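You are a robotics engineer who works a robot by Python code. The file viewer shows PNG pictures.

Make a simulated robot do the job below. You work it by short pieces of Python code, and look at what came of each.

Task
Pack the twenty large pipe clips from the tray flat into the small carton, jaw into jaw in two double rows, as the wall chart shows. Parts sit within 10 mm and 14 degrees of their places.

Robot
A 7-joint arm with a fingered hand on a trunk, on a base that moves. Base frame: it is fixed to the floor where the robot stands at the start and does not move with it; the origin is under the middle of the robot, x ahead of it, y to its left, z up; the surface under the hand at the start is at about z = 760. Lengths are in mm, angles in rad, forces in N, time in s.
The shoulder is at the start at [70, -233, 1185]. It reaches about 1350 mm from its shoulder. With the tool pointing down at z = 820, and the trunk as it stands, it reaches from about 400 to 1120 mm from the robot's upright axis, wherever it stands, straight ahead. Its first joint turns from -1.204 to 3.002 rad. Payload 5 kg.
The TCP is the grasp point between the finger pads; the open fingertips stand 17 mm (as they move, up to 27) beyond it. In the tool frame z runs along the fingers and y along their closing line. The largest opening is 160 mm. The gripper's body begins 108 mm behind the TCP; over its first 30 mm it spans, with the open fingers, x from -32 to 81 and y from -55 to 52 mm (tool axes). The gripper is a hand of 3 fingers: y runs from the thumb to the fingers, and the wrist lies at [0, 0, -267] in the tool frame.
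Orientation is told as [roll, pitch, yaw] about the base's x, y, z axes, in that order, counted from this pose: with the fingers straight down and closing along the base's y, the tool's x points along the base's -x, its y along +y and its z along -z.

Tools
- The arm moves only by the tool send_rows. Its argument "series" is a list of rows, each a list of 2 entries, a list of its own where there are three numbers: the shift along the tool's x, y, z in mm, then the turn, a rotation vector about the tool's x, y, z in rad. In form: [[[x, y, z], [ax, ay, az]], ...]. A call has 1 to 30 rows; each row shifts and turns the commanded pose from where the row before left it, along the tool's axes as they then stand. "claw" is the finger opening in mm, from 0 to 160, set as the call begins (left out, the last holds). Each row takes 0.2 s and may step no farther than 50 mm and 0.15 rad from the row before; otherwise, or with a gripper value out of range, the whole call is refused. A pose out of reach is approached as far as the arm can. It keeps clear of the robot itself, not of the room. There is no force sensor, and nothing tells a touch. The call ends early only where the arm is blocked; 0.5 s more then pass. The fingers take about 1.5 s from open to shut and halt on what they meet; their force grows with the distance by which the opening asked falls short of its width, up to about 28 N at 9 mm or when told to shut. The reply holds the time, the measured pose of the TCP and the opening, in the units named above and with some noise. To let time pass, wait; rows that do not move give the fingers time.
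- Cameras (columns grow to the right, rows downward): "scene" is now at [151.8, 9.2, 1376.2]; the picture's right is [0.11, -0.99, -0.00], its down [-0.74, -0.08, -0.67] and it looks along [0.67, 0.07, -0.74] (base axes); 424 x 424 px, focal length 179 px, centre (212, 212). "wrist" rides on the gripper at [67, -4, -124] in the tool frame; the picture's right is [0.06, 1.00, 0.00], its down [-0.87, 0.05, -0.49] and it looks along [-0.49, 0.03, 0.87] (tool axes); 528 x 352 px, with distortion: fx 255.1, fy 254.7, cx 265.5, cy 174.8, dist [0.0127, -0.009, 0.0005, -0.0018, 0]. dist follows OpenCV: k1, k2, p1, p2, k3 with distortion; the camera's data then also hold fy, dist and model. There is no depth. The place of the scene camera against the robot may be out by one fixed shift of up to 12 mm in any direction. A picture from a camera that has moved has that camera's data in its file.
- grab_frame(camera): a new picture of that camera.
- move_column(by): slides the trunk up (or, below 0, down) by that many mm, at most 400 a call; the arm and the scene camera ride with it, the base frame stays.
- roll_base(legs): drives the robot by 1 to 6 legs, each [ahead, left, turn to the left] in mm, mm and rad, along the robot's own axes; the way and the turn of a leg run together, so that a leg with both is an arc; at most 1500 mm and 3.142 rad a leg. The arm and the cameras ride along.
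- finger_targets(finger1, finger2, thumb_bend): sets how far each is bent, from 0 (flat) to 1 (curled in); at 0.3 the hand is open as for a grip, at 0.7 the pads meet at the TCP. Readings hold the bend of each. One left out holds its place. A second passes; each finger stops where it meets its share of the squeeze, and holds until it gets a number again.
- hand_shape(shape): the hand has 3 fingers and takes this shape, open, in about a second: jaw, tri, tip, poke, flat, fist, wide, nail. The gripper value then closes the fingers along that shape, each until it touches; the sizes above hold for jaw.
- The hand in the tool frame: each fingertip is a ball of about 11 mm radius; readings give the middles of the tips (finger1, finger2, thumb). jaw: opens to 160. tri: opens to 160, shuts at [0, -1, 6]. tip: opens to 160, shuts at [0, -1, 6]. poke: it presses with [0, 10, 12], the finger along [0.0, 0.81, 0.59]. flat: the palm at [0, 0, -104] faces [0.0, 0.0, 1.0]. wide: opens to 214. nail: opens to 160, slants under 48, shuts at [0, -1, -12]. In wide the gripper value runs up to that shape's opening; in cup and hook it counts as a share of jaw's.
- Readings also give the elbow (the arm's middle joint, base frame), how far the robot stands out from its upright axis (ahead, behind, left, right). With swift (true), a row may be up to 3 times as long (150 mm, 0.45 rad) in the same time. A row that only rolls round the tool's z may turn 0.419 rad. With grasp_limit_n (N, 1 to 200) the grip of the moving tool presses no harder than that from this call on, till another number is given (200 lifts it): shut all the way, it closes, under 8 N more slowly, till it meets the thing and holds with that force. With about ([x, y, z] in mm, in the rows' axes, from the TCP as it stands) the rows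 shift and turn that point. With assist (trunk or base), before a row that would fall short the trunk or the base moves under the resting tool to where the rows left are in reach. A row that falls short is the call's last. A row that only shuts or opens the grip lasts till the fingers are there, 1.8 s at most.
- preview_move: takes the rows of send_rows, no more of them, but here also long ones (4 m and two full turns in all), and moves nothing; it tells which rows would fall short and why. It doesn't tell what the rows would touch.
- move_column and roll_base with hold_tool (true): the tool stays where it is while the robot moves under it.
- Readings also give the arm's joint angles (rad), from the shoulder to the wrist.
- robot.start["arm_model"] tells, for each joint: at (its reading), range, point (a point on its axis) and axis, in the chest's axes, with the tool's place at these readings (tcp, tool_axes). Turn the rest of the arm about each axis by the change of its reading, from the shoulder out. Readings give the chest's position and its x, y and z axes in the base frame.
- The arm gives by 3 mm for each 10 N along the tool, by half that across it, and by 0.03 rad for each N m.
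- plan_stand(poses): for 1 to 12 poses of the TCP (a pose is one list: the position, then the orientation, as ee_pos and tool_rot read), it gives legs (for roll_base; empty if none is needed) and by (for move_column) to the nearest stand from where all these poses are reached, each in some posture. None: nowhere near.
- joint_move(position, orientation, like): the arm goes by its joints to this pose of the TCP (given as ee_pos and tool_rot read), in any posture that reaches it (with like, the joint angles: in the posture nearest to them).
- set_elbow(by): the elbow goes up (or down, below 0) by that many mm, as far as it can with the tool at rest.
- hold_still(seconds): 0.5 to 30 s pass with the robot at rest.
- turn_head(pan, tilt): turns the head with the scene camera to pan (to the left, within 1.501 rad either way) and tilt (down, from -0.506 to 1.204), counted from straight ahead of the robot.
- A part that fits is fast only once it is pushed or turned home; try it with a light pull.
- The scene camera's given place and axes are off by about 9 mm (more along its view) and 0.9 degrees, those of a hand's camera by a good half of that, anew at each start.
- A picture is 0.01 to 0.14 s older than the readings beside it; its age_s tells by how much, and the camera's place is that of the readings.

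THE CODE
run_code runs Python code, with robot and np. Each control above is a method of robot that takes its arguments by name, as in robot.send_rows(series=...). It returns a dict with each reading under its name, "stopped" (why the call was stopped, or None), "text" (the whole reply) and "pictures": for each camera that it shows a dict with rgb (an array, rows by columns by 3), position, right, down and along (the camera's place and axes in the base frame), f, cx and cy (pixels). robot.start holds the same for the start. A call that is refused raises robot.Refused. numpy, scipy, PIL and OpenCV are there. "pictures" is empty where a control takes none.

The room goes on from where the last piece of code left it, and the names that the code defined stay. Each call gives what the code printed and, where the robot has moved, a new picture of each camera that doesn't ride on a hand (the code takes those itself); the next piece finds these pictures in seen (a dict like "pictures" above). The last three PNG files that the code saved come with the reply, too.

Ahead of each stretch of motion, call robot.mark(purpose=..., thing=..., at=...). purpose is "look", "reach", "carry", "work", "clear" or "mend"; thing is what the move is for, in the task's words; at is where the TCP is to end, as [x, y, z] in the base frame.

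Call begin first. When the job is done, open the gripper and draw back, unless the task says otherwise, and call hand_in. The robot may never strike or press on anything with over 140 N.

Request:
begin()

```text
The code runs in /workdir/runs/start0.
time: 0.0
ee_pos: [651.4, 242.4, 1027.6]
tool_rot: [0.0, 0.002, -0.001]
finger_gap: 159.8
shape: jaw
bend: [0.3, 0.3, 0.3]
fingertips: [[15.5, 90.4, 7.0], [-14.7, 90.0, 6.3], [0.0, -91.9, 4.8]]
joint angles: [2.079, -0.028, -1.761, 1.637, -1.332, 0.49, 1.676]
elbow: [563.5, -181.7, 1454.8]
trunk travel left (down, up): [-575.0, 365.0]
robot x, y, heading: [0.2, 0.4, 0.0]
stands out: [705.0, 280.0, 344.0, 305.0]
chest position: [5.4, -1.4, 1184.5]
chest axes: [[1.0, 0.0, -0.0046], [0.0, 1.0, 0.0008], [0.0046, -0.0008, 1.0]]
head pan, tilt: [0.108, 0.827]
at 0 s; pictures: scene
```

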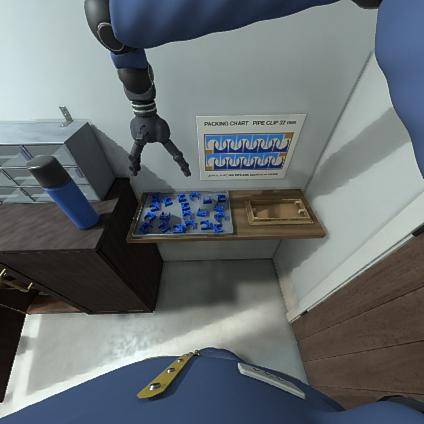

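```python
from PIL import Image
import json
print({k:v for k,v in robot.start.items() if k not in('pictures',)})
s=robot.grab_frame(camera='scene'); w=robot.grab_frame(camera='wrist')
print(s['text']); print(w['text'])
S=s['pictures']['scene']; W=w['pictures']['wrist']
for P in (S,W): print({k:v for k,v in P.items() if k!='rgb'})
Image.fromarray(S['rgb']).crop((110,100,340,260)).resize((1380,960),Image.BICUBIC).save('s.png')
Image.fromarray(W['rgb']).resize((1056,704),Image.BICUBIC).save('w.png')
```

```text
{'stopped': None, 'text': 'time: 0.0\nee_pos: [651.4, 242.4, 1027.6]\ntool_rot: [0.0, 0.002, -0.001]\nfinger_gap: 159.8\nshape: jaw\nbend: [0.3, 0.3, 0.3]\nfingertips: [[15.5, 90.4, 7.0], [-14.7, 90.0, 6.3], [0.0, -91.9, 4.8]]\njoint angles: [2.079, -0.028, -1.761, 1.637, -1.332, 0.49, 1.676]\nelbow: [563.5, -181.7, 1454.8]\ntrunk travel left (down, up): [-575.0, 365.0]\nrobot x, y, heading: [0.2, 0.4, 0.0]\nstands out: [705.0, 280.0, 344.0, 305.0]\nchest position: [5.4, -1.4, 1184.5]\nchest axes: [[1.0, 0.0, -0.0046], [0.0, 1.0, 0.0008], [0.0046, -0.0008, 1.0]]\nhead pan, tilt: [0.108, 0.827]', 'time': 0.0, 'ee_pos': [651.4, 242.4, 1027.6], 'tool_rot': [0.0, 0.002, -0.001], 'finger_gap': 159.8, 'shape': 'jaw', 'bend': [0.3, 0.3, 0.3], 'fingertips': [[15.5, 90.4, 7.0], [-14.7, 90.0, 6.3], [0.0, -91.9, 4.8]], 'joint angles': [2.079, -0.028, -1.761, 1.637, -1.332, 0.49, 1.676], 'elbow': [563.5, -181.7, 1454.8], 'trunk travel left (down, up)': [-575.0, 365.0], 'robot x, y, heading': [0.2, 0.4, 0.0], 'stands out': [705.0, 280.0, 344.0, 305.0], 'chest position': [5.4, -1.4, 1184.5], 'chest axes': [[1.0, 0.0, -0.0046], [0.0, 1.0, 0.0008], [0.0046, -0.0008, 1.0]], 'head pan, tilt': [0.108, 0.827], 'arm_model': {'at': [2.07904, -0.02793, -1.76051, 1.6366, -1.33169, 0.49009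, 1.67517], 'range': [[-1.15192, 2.96706], [-0.40143, 2.56563], [-2.56563, 2.56563], [0.03491, 2.51327], [-1.46608, 1.46608], [-2.00713, 2.00713], [-3.00197, 3.00197]], 'point': [[64.6, -144.3, 1.0], [64.6, -232.2, 1.0], [211.3, -227.5, 83.7], [556.3, -179.3, 269.8], [594.0, 238.8, 198.5], [638.8, 243.3, 115.8], [639.2, 243.2, 60.8]], 'axis': [[0.0, -1.0, 0.0008], [0.4907, -0.0007, -0.8713], [0.871, 0.0283, 0.4905], [-0.4865, 0.1891, 0.853], [0.8736, 0.0928, 0.4777], [-0.1043, 0.9945, -0.0024], [0.0081, -0.0015, -1.0]], 'slides': [False, False, False, False, False, False, False], 'tcp': [640.9, 242.9, -151.0], 'tool_axes': [[-1.0, 0.0, -0.0081], [0.0, 1.0, -0.0015], [0.0081, -0.0015, -1.0]]}}
taken
taken
{'position': array([ 151.8,    9.2, 1376.2]), 'right': array([ 0.1075, -0.9942, -0.0013]), 'down': array([-0.7351, -0.0786, -0.6734]), 'along': array([ 0.6694,  0.0734, -0.7393]), 'f': 178.7, 'cx': 212.0, 'cy': 212.0, 'age_s': 0.024}
{'position': array([ 582.1,  238. , 1152. ]), 'right': array([-6.140e-02,  9.982e-01, -2.000e-04]), 'down': array([0.8688, 0.0536, 0.4924]), 'along': array([ 0.4914,  0.03  , -0.8703]), 'f': 255.1, 'cx': 265.5, 'cy': 174.8, 'fy': 254.7, 'dist': array([ 0.0127, -0.009 ,  0.0005, -0.0018,  0.    ]), 'model': 'radial', 'age_s': 0.036}
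at 0 s; pictures: s.png, w.png
```

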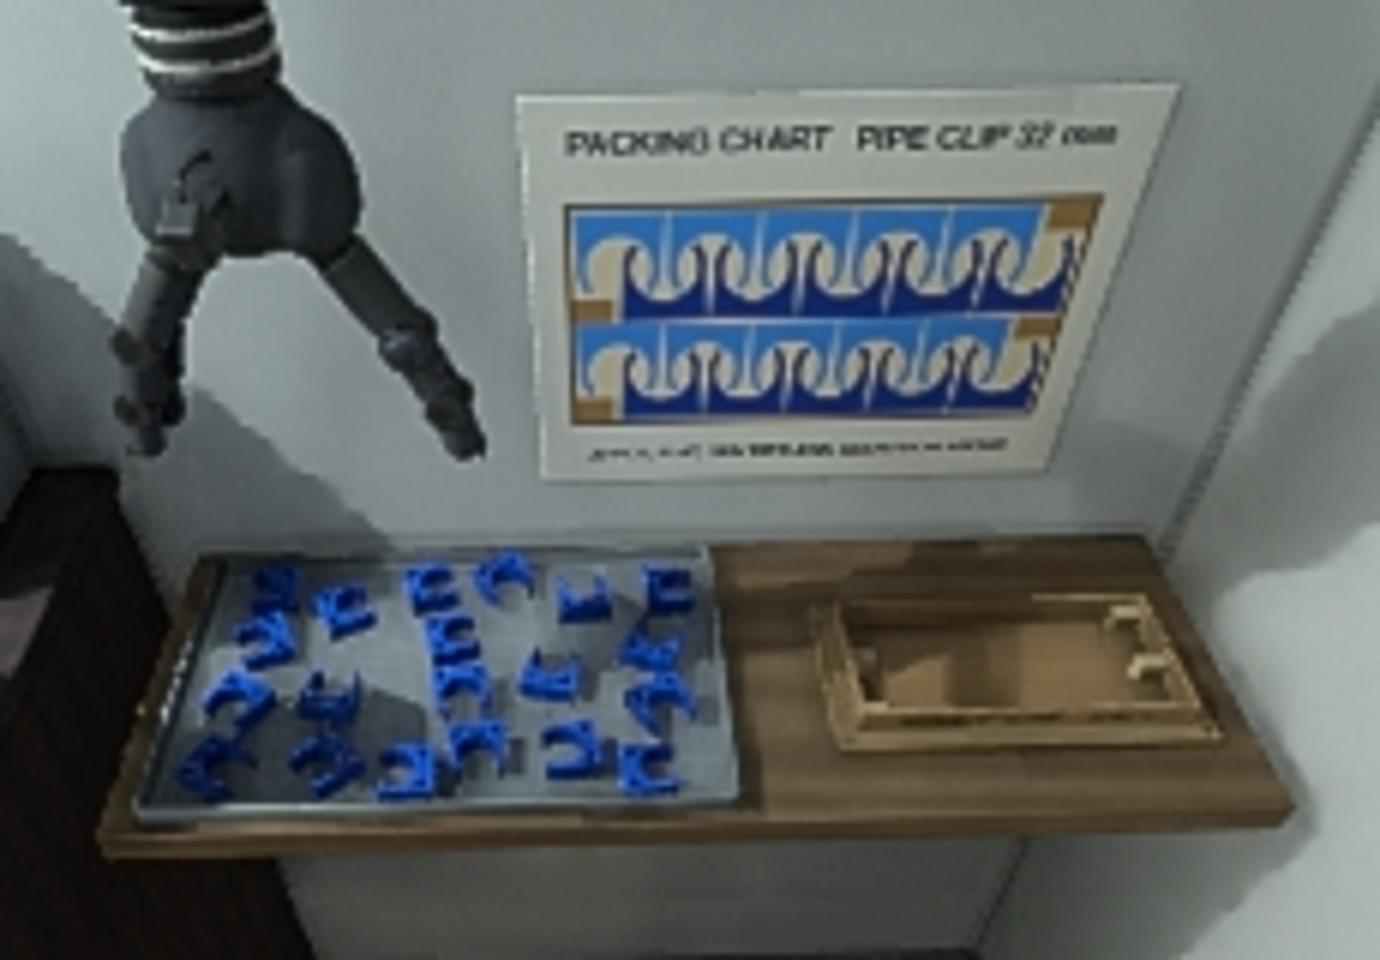

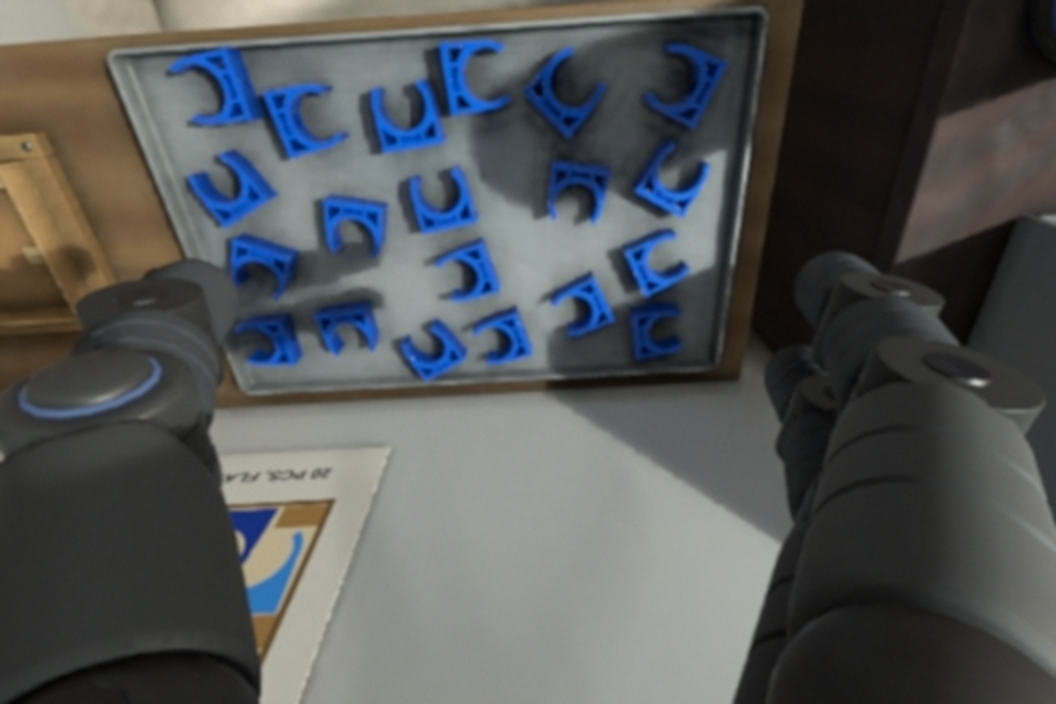

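```python
import cv2, time
from scipy.spatial.transform import Rotation as Rot
def grab(cam,n=4):
    ps=[robot.grab_frame(camera=cam)['pictures'][cam] for i in range(n)]
    P=dict(ps[-1]); P['rgb']=np.mean([p['rgb'].astype(np.float32) for p in ps],0)
    for k in ('position','right','down','along'): P[k]=np.mean([p[k] for p in ps],0)
    return P
def proj(P,X):
    X=np.asarray(X,float); d=X-P['position']
    z=d@P['along']; x=d@P['right']/z; y=d@P['down']/z
    if 'dist' in P:
        k1,k2,p1,p2,k3=P['dist']; r2=x*x+y*y; f=1+k1*r2+k2*r2*r2+k3*r2**3
        x,y=x*f+2*p1*x*y+p2*(r2+2*x*x), y*f+p1*(r2+2*y*y)+2*p2*x*y
    return np.stack([P['cx']+P['f']*x,P['cy']+P.get('fy',P['f'])*y],-1)
def ray(P,uv):
    uv=np.asarray(uv,float)
    x0=(uv[...,0]-P['cx'])/P['f']; y0=(uv[...,1]-P['cy'])/P.get('fy',P['f']); x,y=x0,y0
    if 'dist' in P:
        k1,k2,p1,p2,k3=P['dist']
        for i in range(8):
            r2=x*x+y*y; f=1+k1*r2+k2*r2*r2+k3*r2**3
            x,y=(x0-2*p1*x*y-p2*(r2+2*x*x))/f,(y0-p1*(r2+2*y*y)-2*p2*x*y)/f
    return x[...,None]*P['right']+y[...,None]*P['down']+P['along']
def back(P,uv,z):
    d=ray(P,uv); t=(z-P['position'][2])/d[...,2]
    return P['position']+t[...,None]*d
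def ortho(P,z,xr,yr,s=3):
    # up = +x, right = -y
    xs=xr[1]-(np.arange(int((xr[1]-xr[0])*s))+.5)/s; ys=yr[1]-(np.arange(int((yr[1]-yr[0])*s))+.5)/s
    X,Y=np.meshgrid(xs,ys,indexing='ij'); uv=proj(P,np.stack([X,Y,np.full_like(X,z)],-1)).astype(np.float32)
    return cv2.remap(P['rgb'].astype(np.float32),uv[...,0],uv[...,1],cv2.INTER_CUBIC)
def grid(im,xr,yr,s,step=20):
    im=np.clip(im,0,255).astype(np.uint8).copy()
    for x in range(int(np.ceil(xr[0]/step))*step,int(xr[1]),step):
        r=int((xr[1]-x)*s); cv2.line(im,(0,r),(8,r),(255,255,0),1); cv2.putText(im,str(x),(10,r+4),0,.4,(255,255,0),1)
    for y in range(int(np.ceil(yr[0]/step))*step,int(yr[1]),step):
        c=int((yr[1]-y)*s); cv2.line(im,(c,0),(c,8),(255,255,0),1); cv2.putText(im,str(y),(c-12,20),0,.4,(255,255,0),1)
    return im
def save(im,n): Image.fromarray(np.clip(im,0,255).astype(np.uint8)).save(n)
S0=grab('scene',16); W0=grab('wrist',10)
xr=(540,880);yr=(-330,440)
save(grid(ortho(S0,765,xr,yr,2),xr,yr,2,40),'a.png'); save(grid(ortho(W0,765,xr,yr,2),xr,yr,2,40),'b.png')
save(cv2.resize(S0['rgb'][108:186,190:312],None,fx=12,fy=12,interpolation=cv2.INTER_LANCZOS4),'c.png')
print(robot.grab_frame(camera='scene').keys())
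```

```text
dict_keys(['stopped', 'text', 'taken', 'pictures'])
at 0 s; pictures: a.png, b.png, c.png
```

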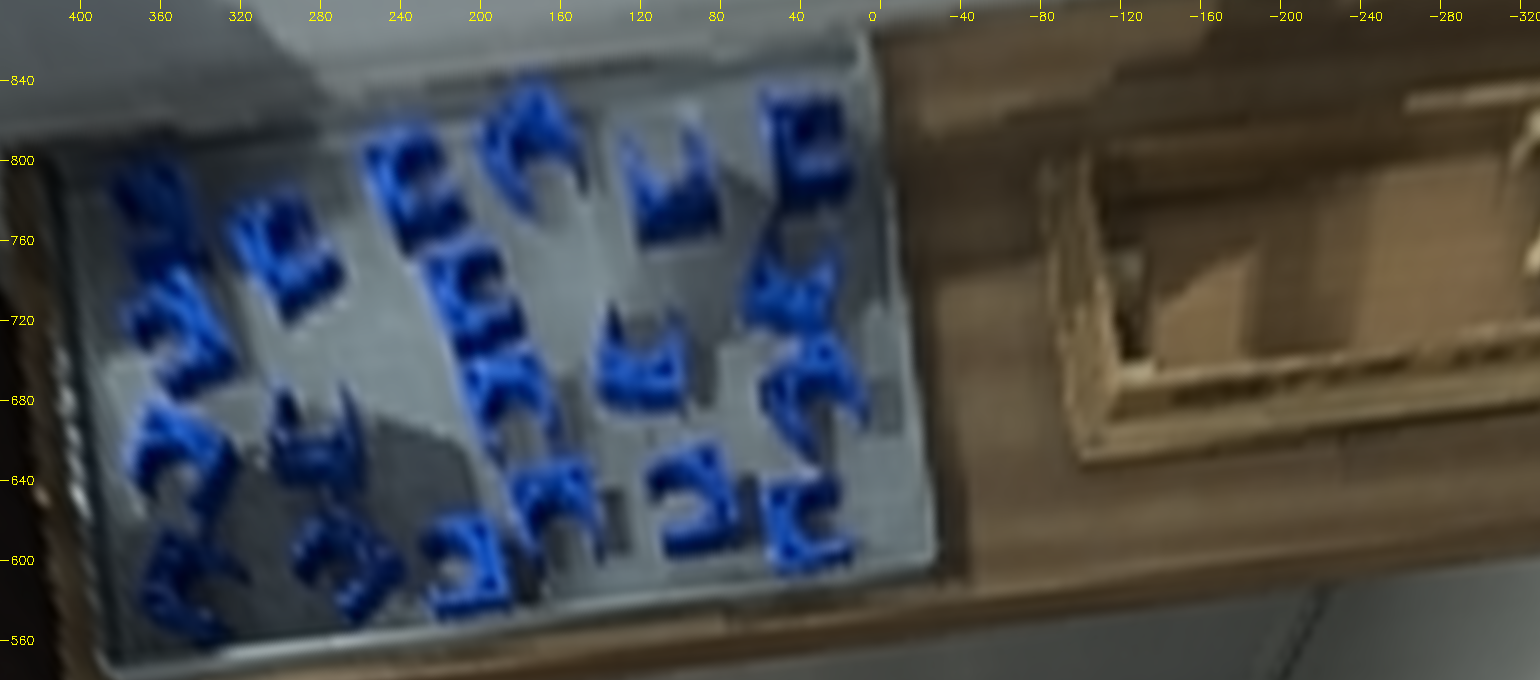

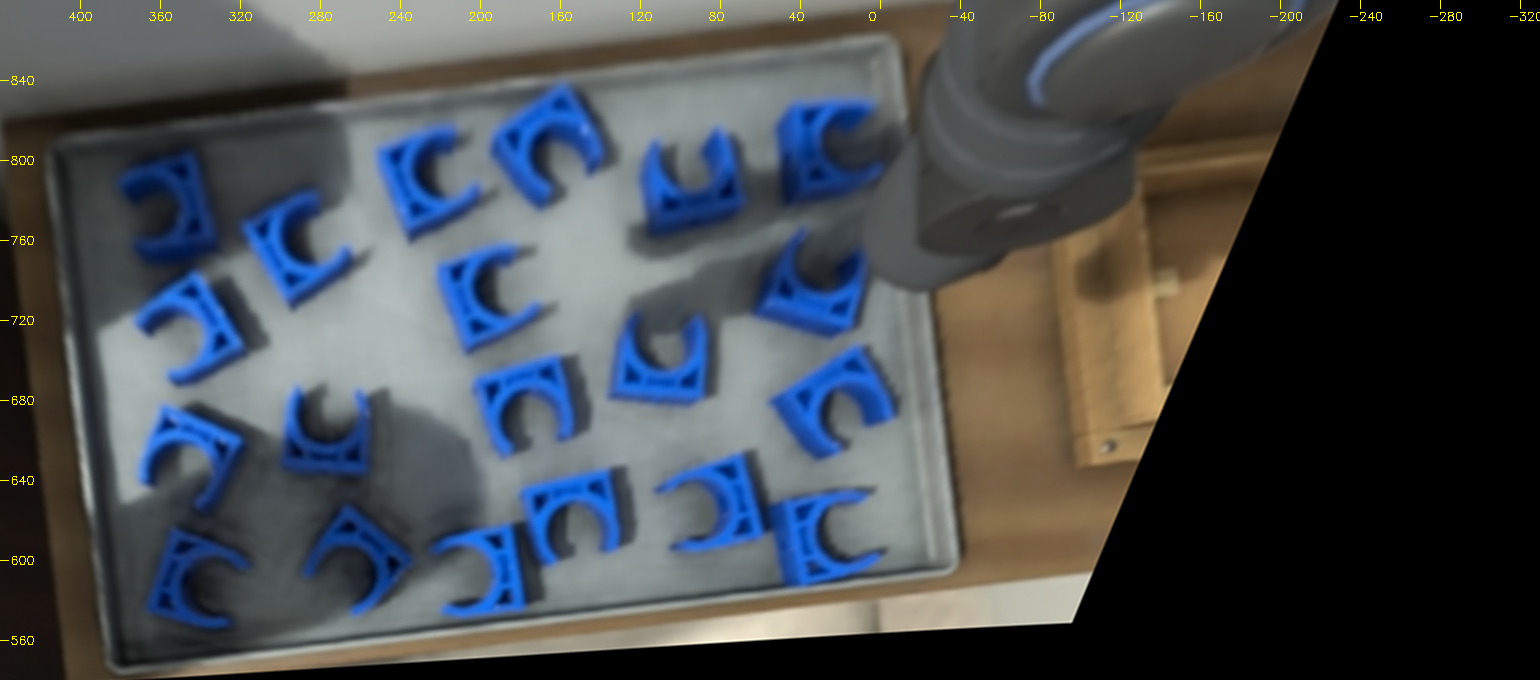

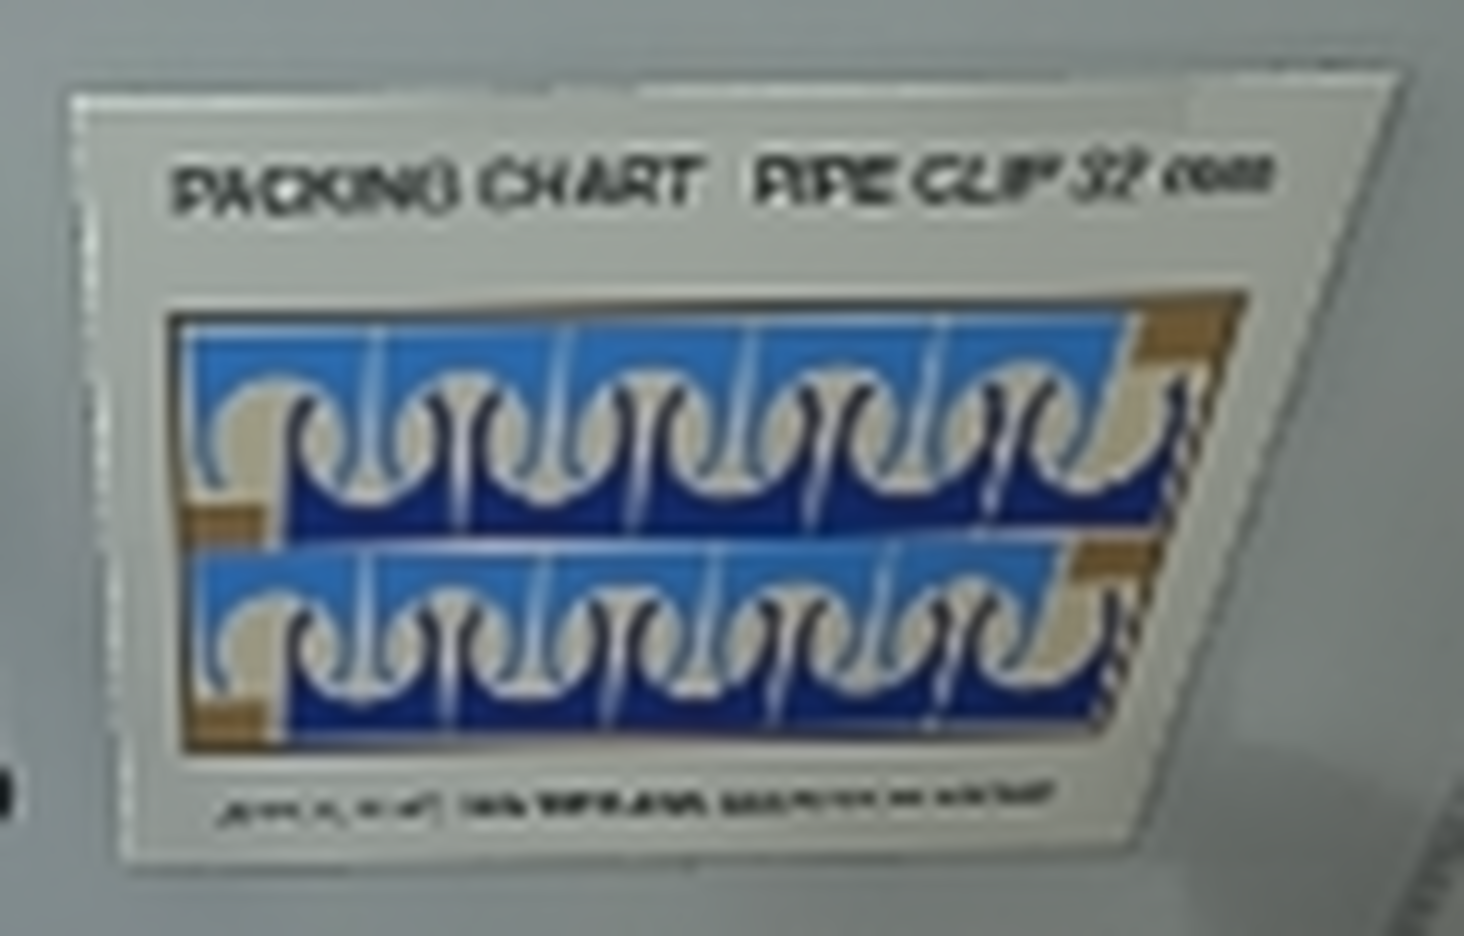

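```python
# wall plane from table back edge
th=np.radians(6.0); n=np.array([np.cos(th),np.sin(th),0]); t=np.array([np.sin(th),-np.cos(th),0])
p0=np.array([866,0,0.])
s=4
us=np.arange(-40*s,400*s)/s; zs=1090-np.arange(0,290*s)/s
U,Z=np.meshgrid(us,zs); X=p0+U[...,None]*t+Z[...,None]*np.array([0,0,1.])
uv=proj(S0,X).astype(np.float32); im=cv2.remap(S0['rgb'],uv[...,0],uv[...,1],cv2.INTER_CUBIC)
save(im,'a.png')
xr=(550,720);yr=(130,390)
save(grid(ortho(W0,782,xr,yr,6),xr,yr,6,20),'b.png')
xr=(620,880);yr=(-420,-60)
save(grid(ortho(S0,785,xr,yr,4),xr,yr,4,20),'c.png')
```

```text
at 0 s; pictures: a.png, b.png, c.png
```

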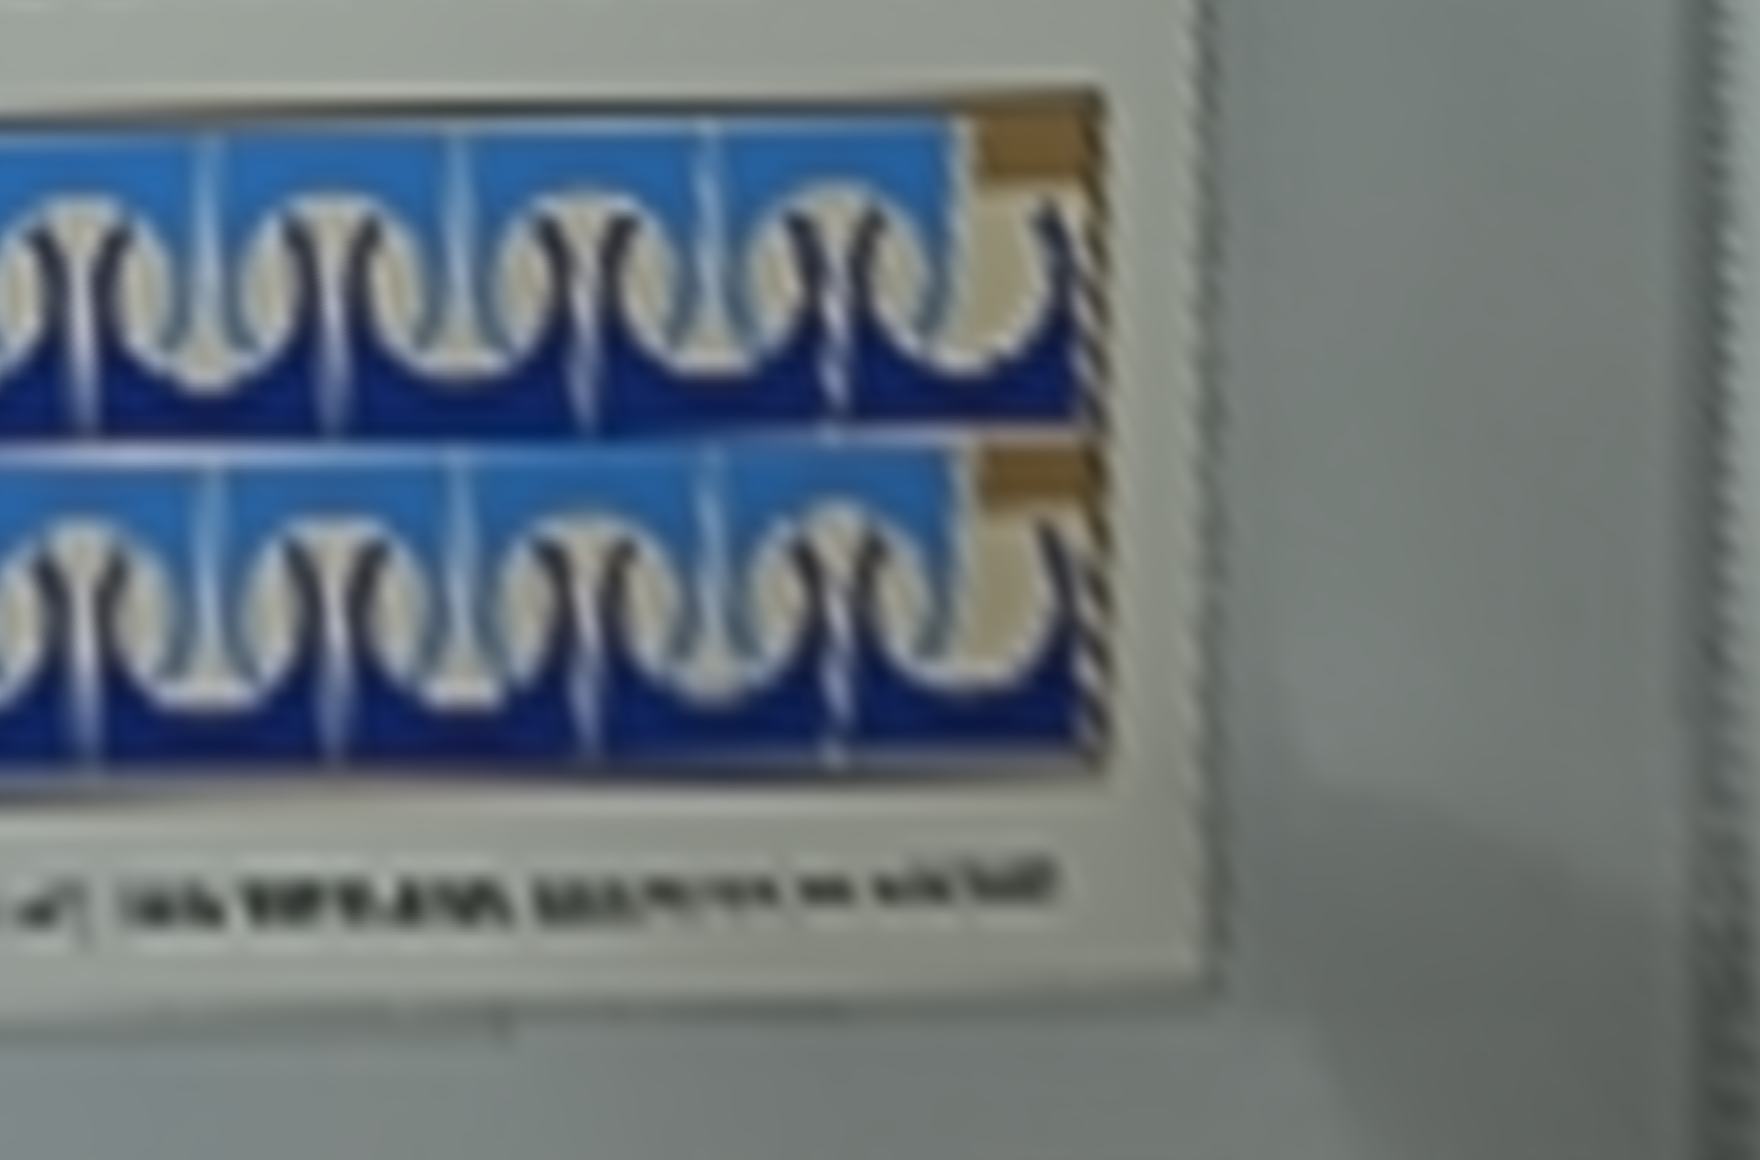

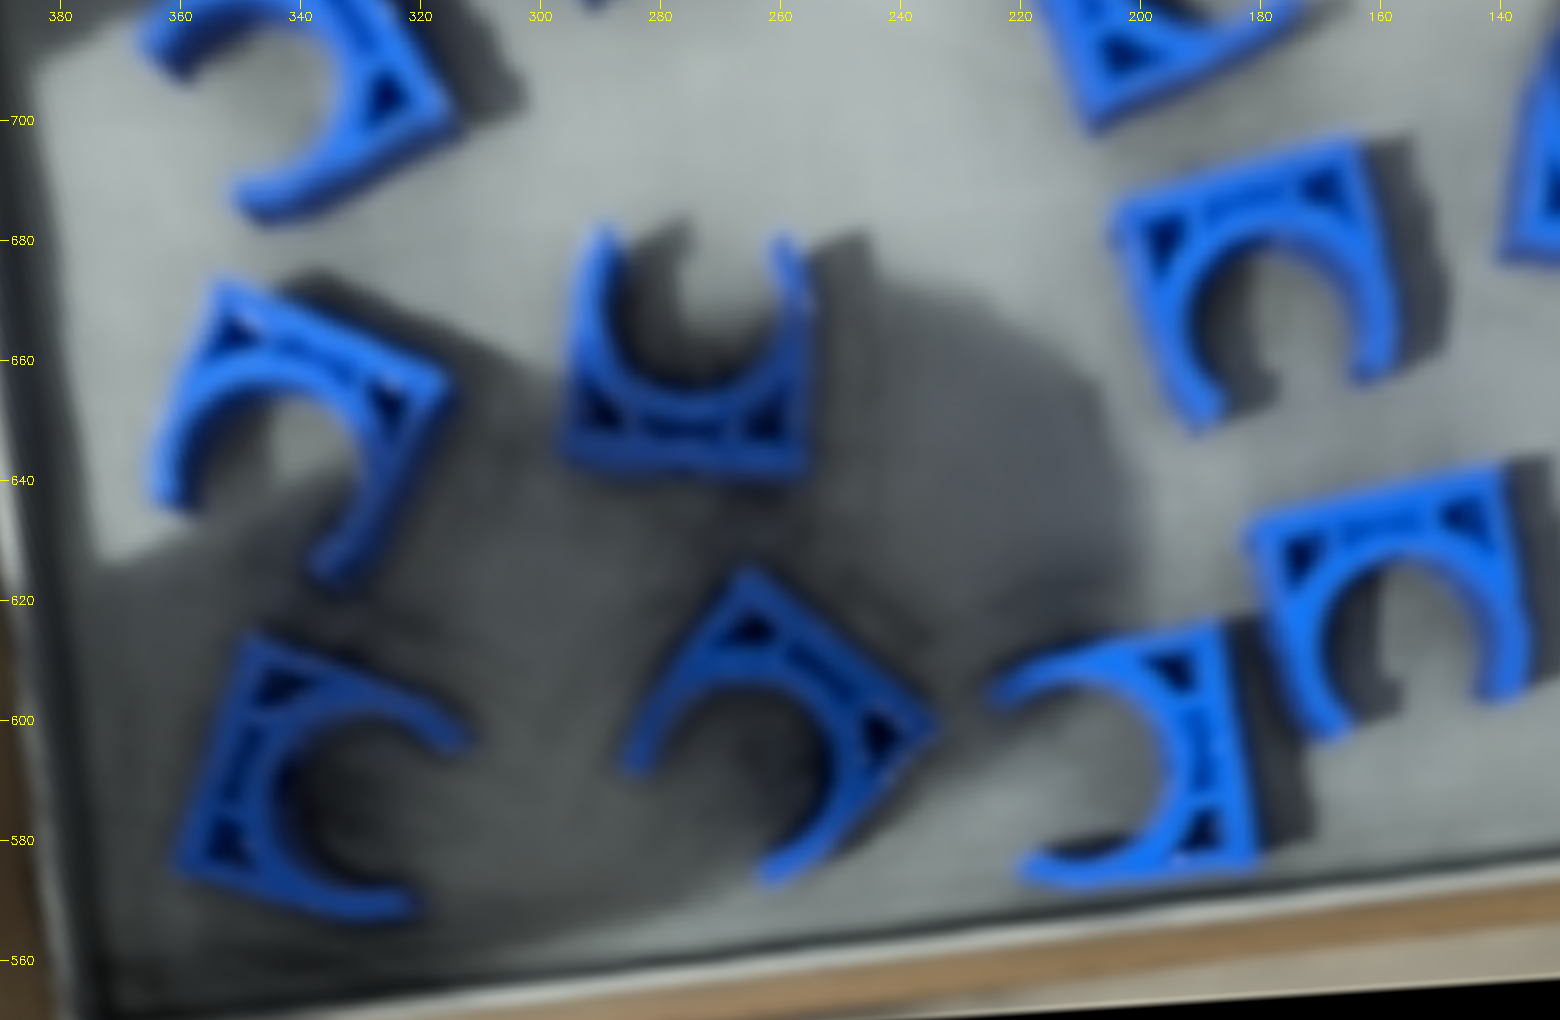

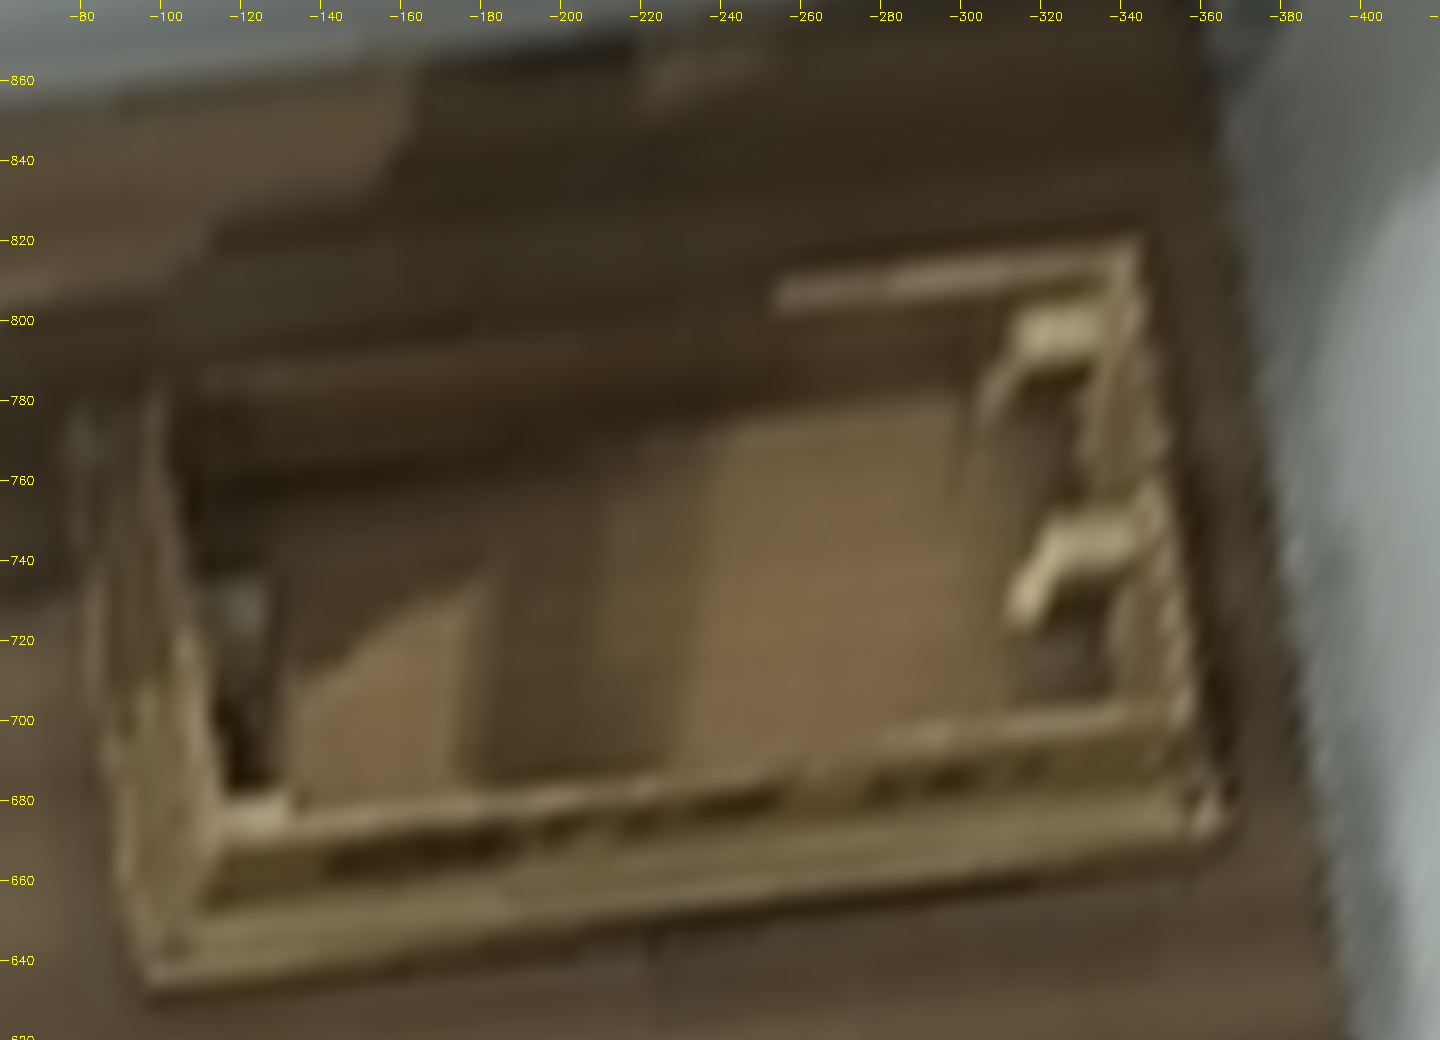

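```python
from scipy.spatial.transform import Slerp
R0=np.diag([-1.,1,-1])
def Rrpy(r): return Rot.from_euler('xyz',r).as_matrix()@R0
def rpy(R): return Rot.from_matrix(R@R0).as_euler('xyz')
CMD={'p':np.array(robot.start['ee_pos'],float),'R':Rrpy(robot.start['tool_rot'])}
LOG=[]; LAST=dict(robot.start)
def mkrows(poses,p=None,R=None):
    p=CMD['p'] if p is None else p; R=CMD['R'] if R is None else R; rows=[]
    for q,Q in poses:
        rows.append([[float(v) for v in R.T@(q-p)],[float(v) for v in Rot.from_matrix(R.T@Q).as_rotvec()]]); p,R=q,Q
    return rows
def line(p1,R1,v=45,w=0.14,p=None,R=None,ease=True):
    p=CMD['p'] if p is None else p; R=CMD['R'] if R is None else R
    p1=np.array(p1,float); rv=Rot.from_matrix(R1@R.T).as_rotvec()
    n=max(1,int(np.ceil(max(np.linalg.norm(p1-p)/v,np.linalg.norm(rv)/w))))
    wt=np.ones(n)
    if ease and n>2: wt=np.r_[.5,np.ones(n-1),.5]
    s=np.cumsum(wt)/wt.sum()
    return [(p+(p1-p)*k,Rot.from_rotvec(rv*k).as_matrix()@R) for k in s]
def show(r):
    print({k:r[k] for k in ('stopped','time','ee_pos','tool_rot','finger_gap','bend','fingertips','joint angles') if k in r})
def send(poses,quiet=False,**kw):
    global LAST
    r=robot.send_rows(series=mkrows(poses),**kw)
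    CMD['p'],CMD['R']=poses[-1][0].copy(),poses[-1][1].copy(); LAST=r; LOG.append((dict(CMD),{k:v for k,v in r.items() if k!='pictures'}))
    if r['stopped'] or not quiet: show(r)
    return r
P1=line([690,-110,950],Rrpy([0,0,0.05]))
P2=line([765,-228,850],Rrpy([0,0,0.1]),p=P1[-1][0],R=P1[-1][1])
print(robot.preview_move(series=mkrows(P1+P2))['text'])
print(np.std([robot.grab_frame(camera='wrist')['pictures']['wrist']['position'] for i in range(5)],0))
```

```text
every row is in reach
fingertips at the last pose, as now bent (base frame): [[740.0, -140.0, 844.0], [769.0, -137.0, 844.0], [773.0, -320.0, 847.0]]
[0. 0. 0.]
at 0 s; pictures: scene
```

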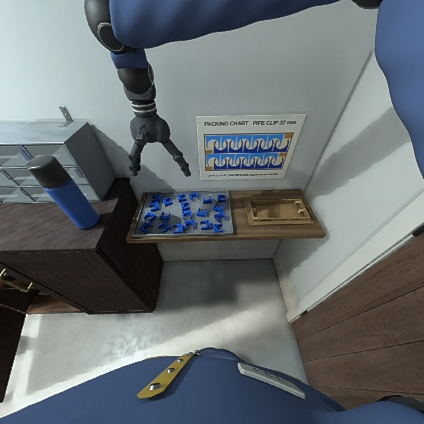

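```python
robot.mark(purpose='look',thing='wall chart and small carton',at=[765,-228,850])
r=robot.hand_shape(shape='nail'); show(r)
r=send(P1,claw=120)
W1=grab('wrist',6); W1['r']=LOG[-1][1]
save(cv2.resize(W1['rgb'][::-1,::-1],None,fx=3,fy=3,interpolation=cv2.INTER_CUBIC),'a.png')
print({k:v for k,v in W1.items() if k not in('rgb','r')})
```

```text
{'stopped': None, 'time': 0.9, 'ee_pos': [651.4, 242.5, 1027.6], 'tool_rot': [0.002, 0.002, -0.001], 'finger_gap': 159.8, 'bend': [0.3, 0.3, 0.3], 'fingertips': [[15.5, 90.4, 7.0], [-14.7, 90.0, 6.3], [0.0, -91.9, 4.8]], 'joint angles': [2.079, -0.028, -1.759, 1.635, -1.332, 0.49, 1.676]}
{'stopped': 'stopped in row 8: the arm was blocked; the commanded pose is now the measured one', 'time': 3.7, 'ee_pos': [674.1, 10.6, 975.9], 'tool_rot': [-0.001, -0.003, 0.031], 'finger_gap': 119.6, 'bend': [0.4, 0.4, 0.4], 'fingertips': [[15.3, 69.2, 7.1], [-15.5, 70.4, 7.7], [-0.1, -71.9, 4.6]], 'joint angles': [2.19, 0.304, -2.049, 1.948, -1.103, 0.443, 1.574]}
{'position': array([ 606.7,    4.8, 1101. ]), 'right': array([-9.370e-02,  9.956e-01, -9.000e-04]), 'down': array([0.8662, 0.082 , 0.493 ]), 'along': array([ 0.4909,  0.0454, -0.87  ]), 'f': 255.1, 'cx': 265.5, 'cy': 174.8, 'fy': 254.7, 'dist': array([ 0.0127, -0.009 ,  0.0005, -0.0018,  0.    ]), 'model': 'radial', 'age_s': 0.023}
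at 4 s; pictures: scene, a.png
```

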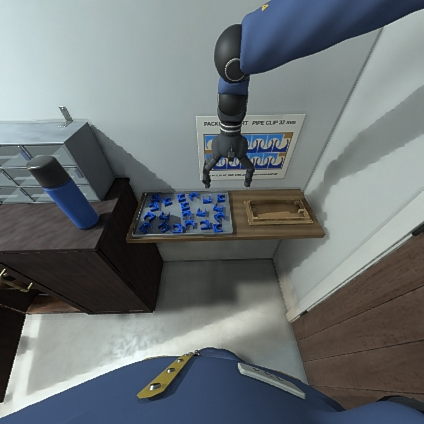

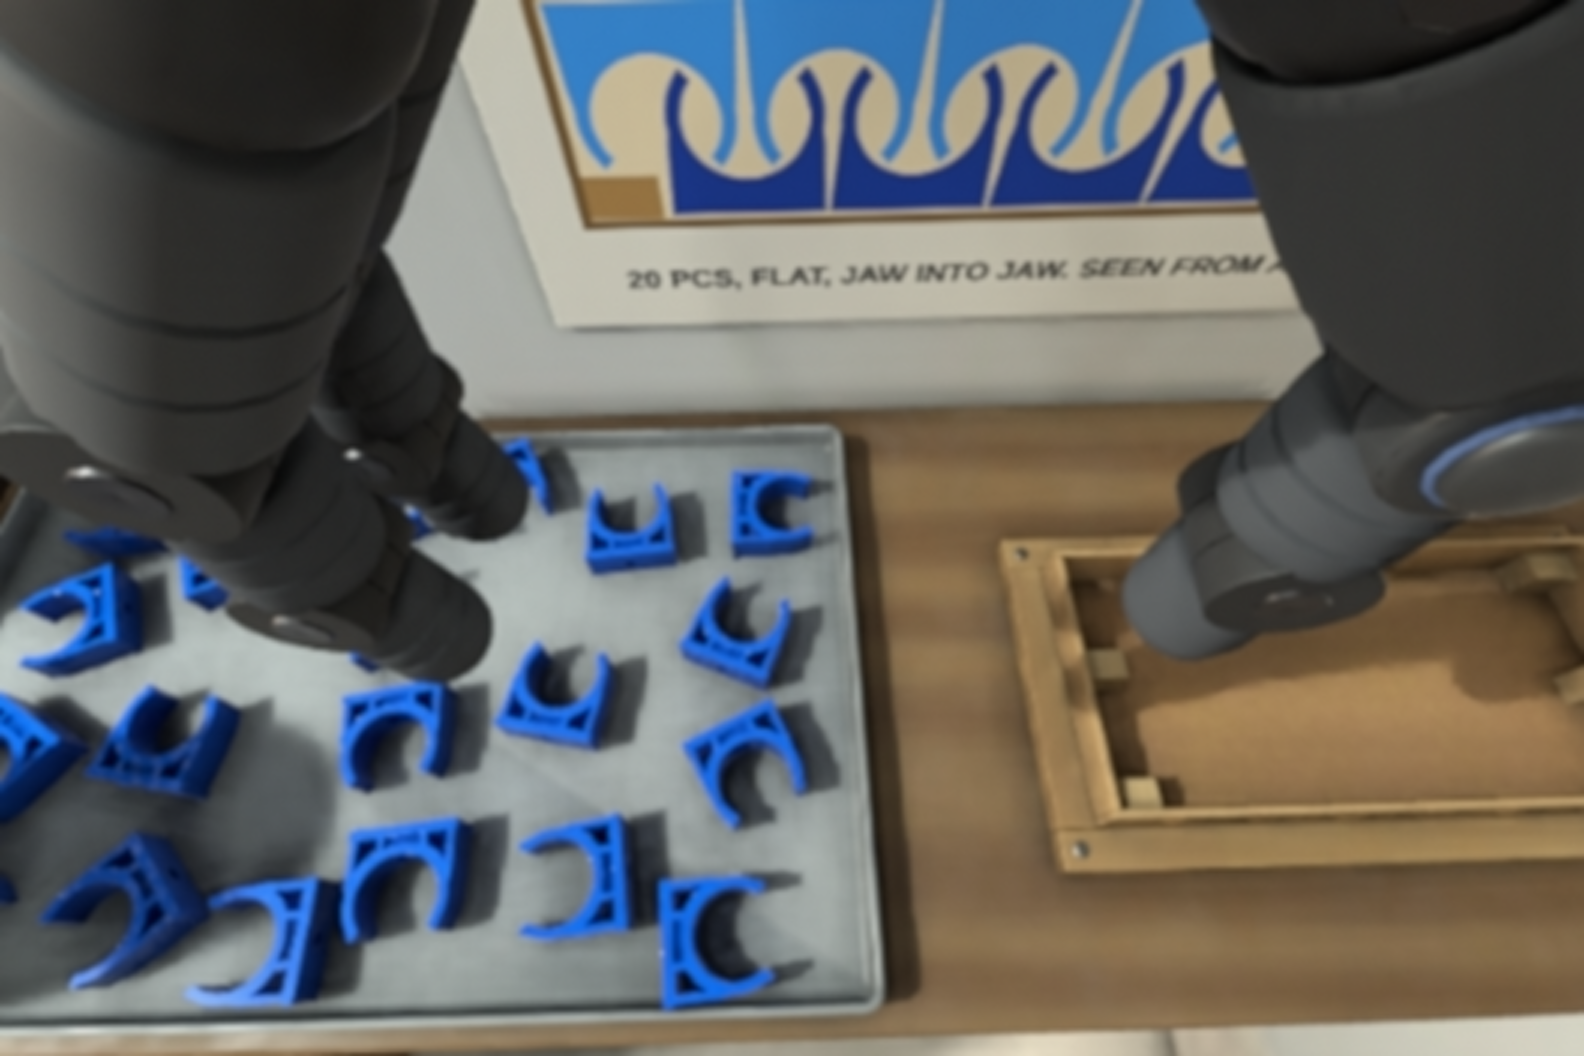

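```python
print(LAST['text'])
CMD['p']=np.array(LAST['ee_pos'],float); CMD['R']=Rrpy(LAST['tool_rot'])
S1=grab('scene',8)
save(cv2.resize(S1['rgb']*1.2,None,fx=3,fy=3,interpolation=cv2.INTER_CUBIC),'a.png')
print({k:v for k,v in S1.items() if k!='rgb'})
print(proj(S1,LAST['elbow']))
```

```text
time: 3.7
ee_pos: [674.1, 10.6, 975.9]
tool_rot: [-0.001, -0.003, 0.031]
finger_gap: 119.6
shape: nail
bend: [0.4, 0.4, 0.4]
fingertips: [[15.3, 69.2, 7.1], [-15.5, 70.4, 7.7], [-0.1, -71.9, 4.6]]
joint angles: [2.19, 0.304, -2.049, 1.948, -1.103, 0.443, 1.574]
elbow: [525.3, -369.2, 1491.8]
joints allow a turn about the tool's z of: [1.396, -4.712]
trunk travel left (down, up): [-575.0, 365.0]
robot x, y, heading: [0.2, 0.3, 0.0]
stands out: [725.0, 280.0, 280.0, 459.0]
chest position: [4.8, -1.6, 1183.5]
chest axes: [[1.0, -0.0002, -0.0041], [0.0003, 1.0, 0.0021], [0.0041, -0.0021, 1.0]]
head pan, tilt: [0.108, 0.827]
stopped in row 8: the arm was blocked; the commanded pose is now the measured one
{'position': array([ 151.1,    7.2, 1375.9]), 'right': array([ 0.1073, -0.9942, -0.0025]), 'down': array([-0.7347, -0.0776, -0.6739]), 'along': array([ 0.6698,  0.0742, -0.7388]), 'f': 178.7, 'cx': 212.0, 'cy': 212.0, 'age_s': 0.044}
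[ 751.78746781 -210.12878614]
at 4 s; pictures: a.png
```

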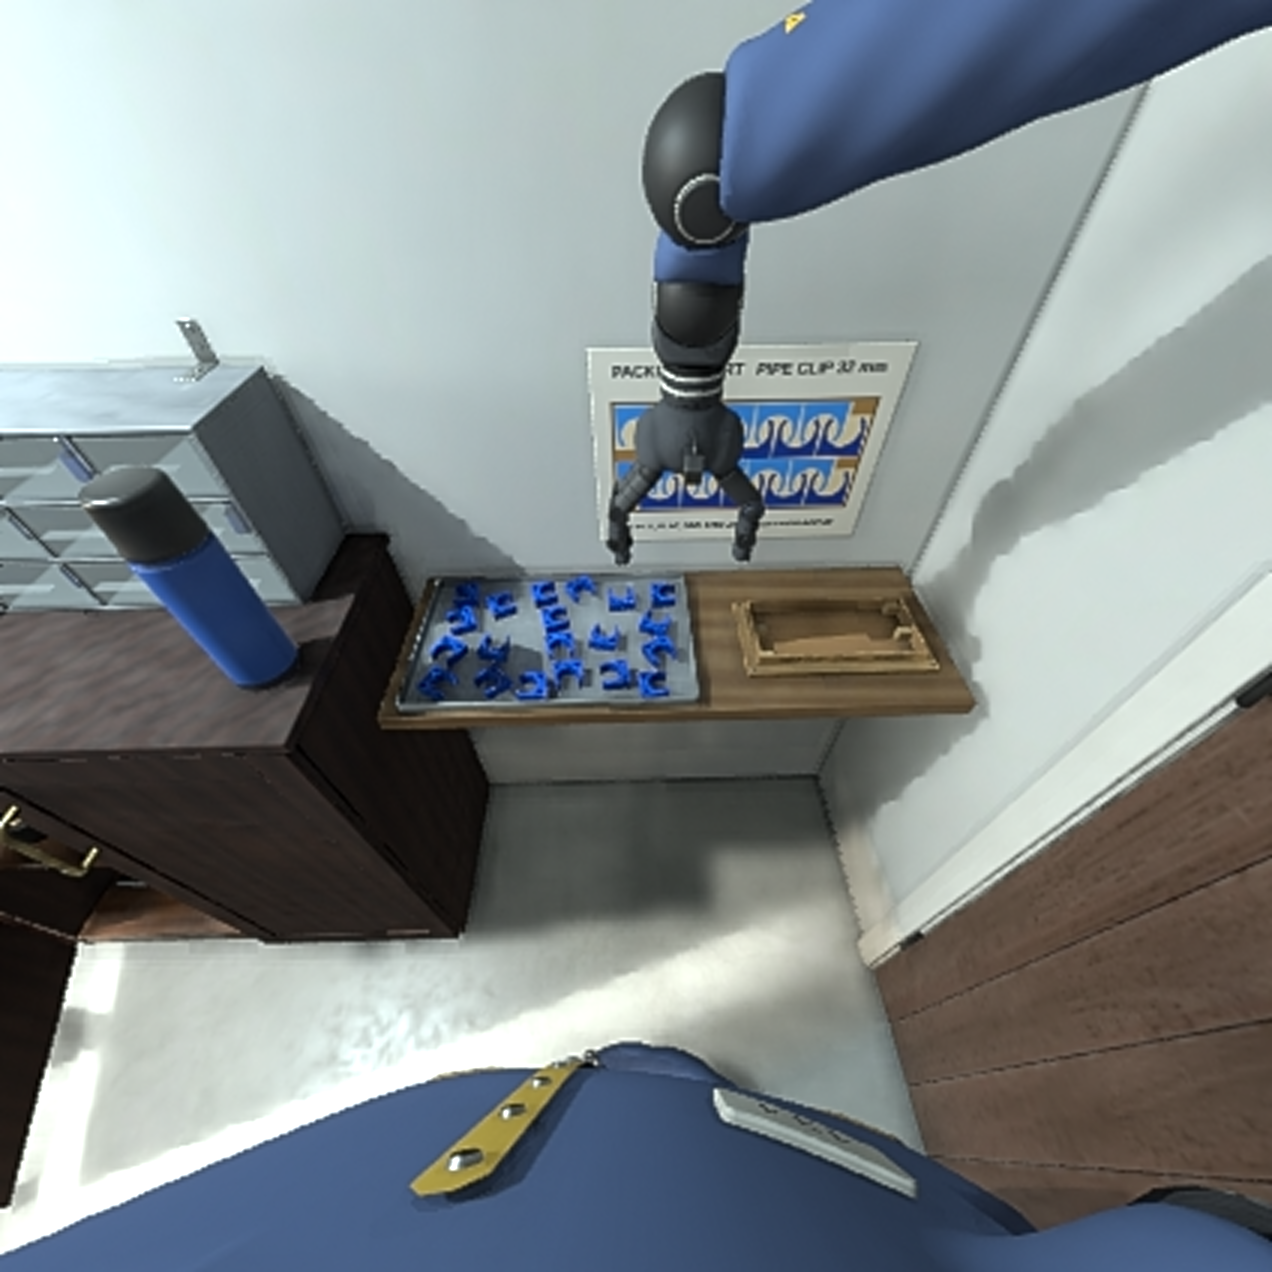

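```python
print('floor',back(S1,np.array([[818,776],[868,965],[490,786],[462,935],[920,1150]])/3-1/3,0))
print('table',back(S1,np.array([[901,567],[975,703],[430,578],[379,715]])/3-1/3,760))
AM=robot.start['arm_model']; qa=np.array(AM['at']); PT=np.array(AM['point']); AX=np.array(AM['axis']); AX/=np.linalg.norm(AX,axis=1)[:,None]; RG=np.array(AM['range'])
def fk(q,cp,cR):
    R=np.eye(3); t=np.zeros(3); pts=[];axs=[]
    for i in range(7):
        pts.append(R@PT[i]+t); axs.append(R@AX[i])
        Ri=Rot.from_rotvec(AX[i]*(q[i]-qa[i])).as_matrix(); t=t+R@(PT[i]-Ri@PT[i]); R=R@Ri
    p=R@np.array(AM['tcp'])+t; T=R@np.array(AM['tool_axes']).T
    return cR@p+cp,cR@T,np.array(pts)@cR.T+cp,np.array(axs)@cR.T
def chest(r): return np.array(r['chest position']),np.array(r['chest axes']).T
def jac(q,cp,cR):
    p,T,pts,axs=fk(q,cp,cR)
    return p,T,pts,np.vstack([np.cross(axs,p-pts).T/1000,axs.T])
def ikstep(q,p1,R1,cp,cR,Wt=np.ones(7),it=5):
    for k in range(it):
        p,T,pts,J=jac(q,cp,cR); e=np.r_[(p1-p)/1000,Rot.from_matrix(R1@T.T).as_rotvec()]
        q=q+Wt*(J.T@np.linalg.solve((J*Wt)@J.T+1e-6*np.eye(6),e))
    return q
cp,cR=chest(LAST); q=np.array(LAST['joint angles'])
p,T,pts,axs=fk(q,cp,cR); print(p,rpy(T)); print(pts)
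q=qa.copy()
for p1,R1 in line(CMD['p'],CMD['R'],v=10,p=np.array(robot.start['ee_pos']),R=Rrpy(robot.start['tool_rot'])): q=ikstep(q,p1,R1,cp,cR)
print('minnorm',q.round(3),fk(q,cp,cR)[2][3])
pr=robot.preview_move(series=[[[0,-200,0],[0,0,0]]]); print(pr)
```

```text
floor [[ 9.26848366e+02 -4.16514983e+02  0.00000000e+00]
 [ 4.69375494e+02 -4.72457806e+02  2.27373675e-13]
 [ 7.99610813e+02  4.90771859e+02  0.00000000e+00]
 [ 4.31056458e+02  4.46964585e+02  0.00000000e+00]
 [ 1.74346257e+02 -5.14239220e+02  0.00000000e+00]]
table [[ 924.30309507 -375.5960898   760.        ]
 [ 635.088589   -413.33566182  760.        ]
 [ 809.27756231  440.23635663  760.        ]
 [ 527.92077886  406.20968249  760.        ]]
[669.60857811  12.69577532 978.33806746] [-0.0015883  -0.00610915  0.03241891]
[[  69.36081    -145.91502    1183.93211   ]
 [  69.34222848 -233.81502212 1183.74792053]
 [ 200.11696696 -284.46078656 1277.09954918]
 [ 523.69718398 -370.48595484 1486.56234807]
 [ 627.11930311   11.73979119 1329.94692392]
 [ 668.02856303   13.06367805 1245.14453011]
 [ 668.32061629   12.97291354 1190.14325155]]
minnorm [ 2.05   0.354 -1.871  1.92  -1.299  0.375  1.518] [ 552.88760492 -395.12930302 1422.41762749]
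{'stopped': None, 'text': 'every row is in reach\nfingertips at the last pose, as now bent (base frame): [[663.0, -119.0, 970.0], [693.0, -118.0, 970.0], [682.0, -261.0, 973.0]]', 'every row is in reach': '', 'fingertips at the last pose, as now bent (base frame)': [[663.0, -119.0, 970.0], [693.0, -118.0, 970.0], [682.0, -261.0, 973.0]], 'pictures': {}}
at 4 s; pictures: scene
```

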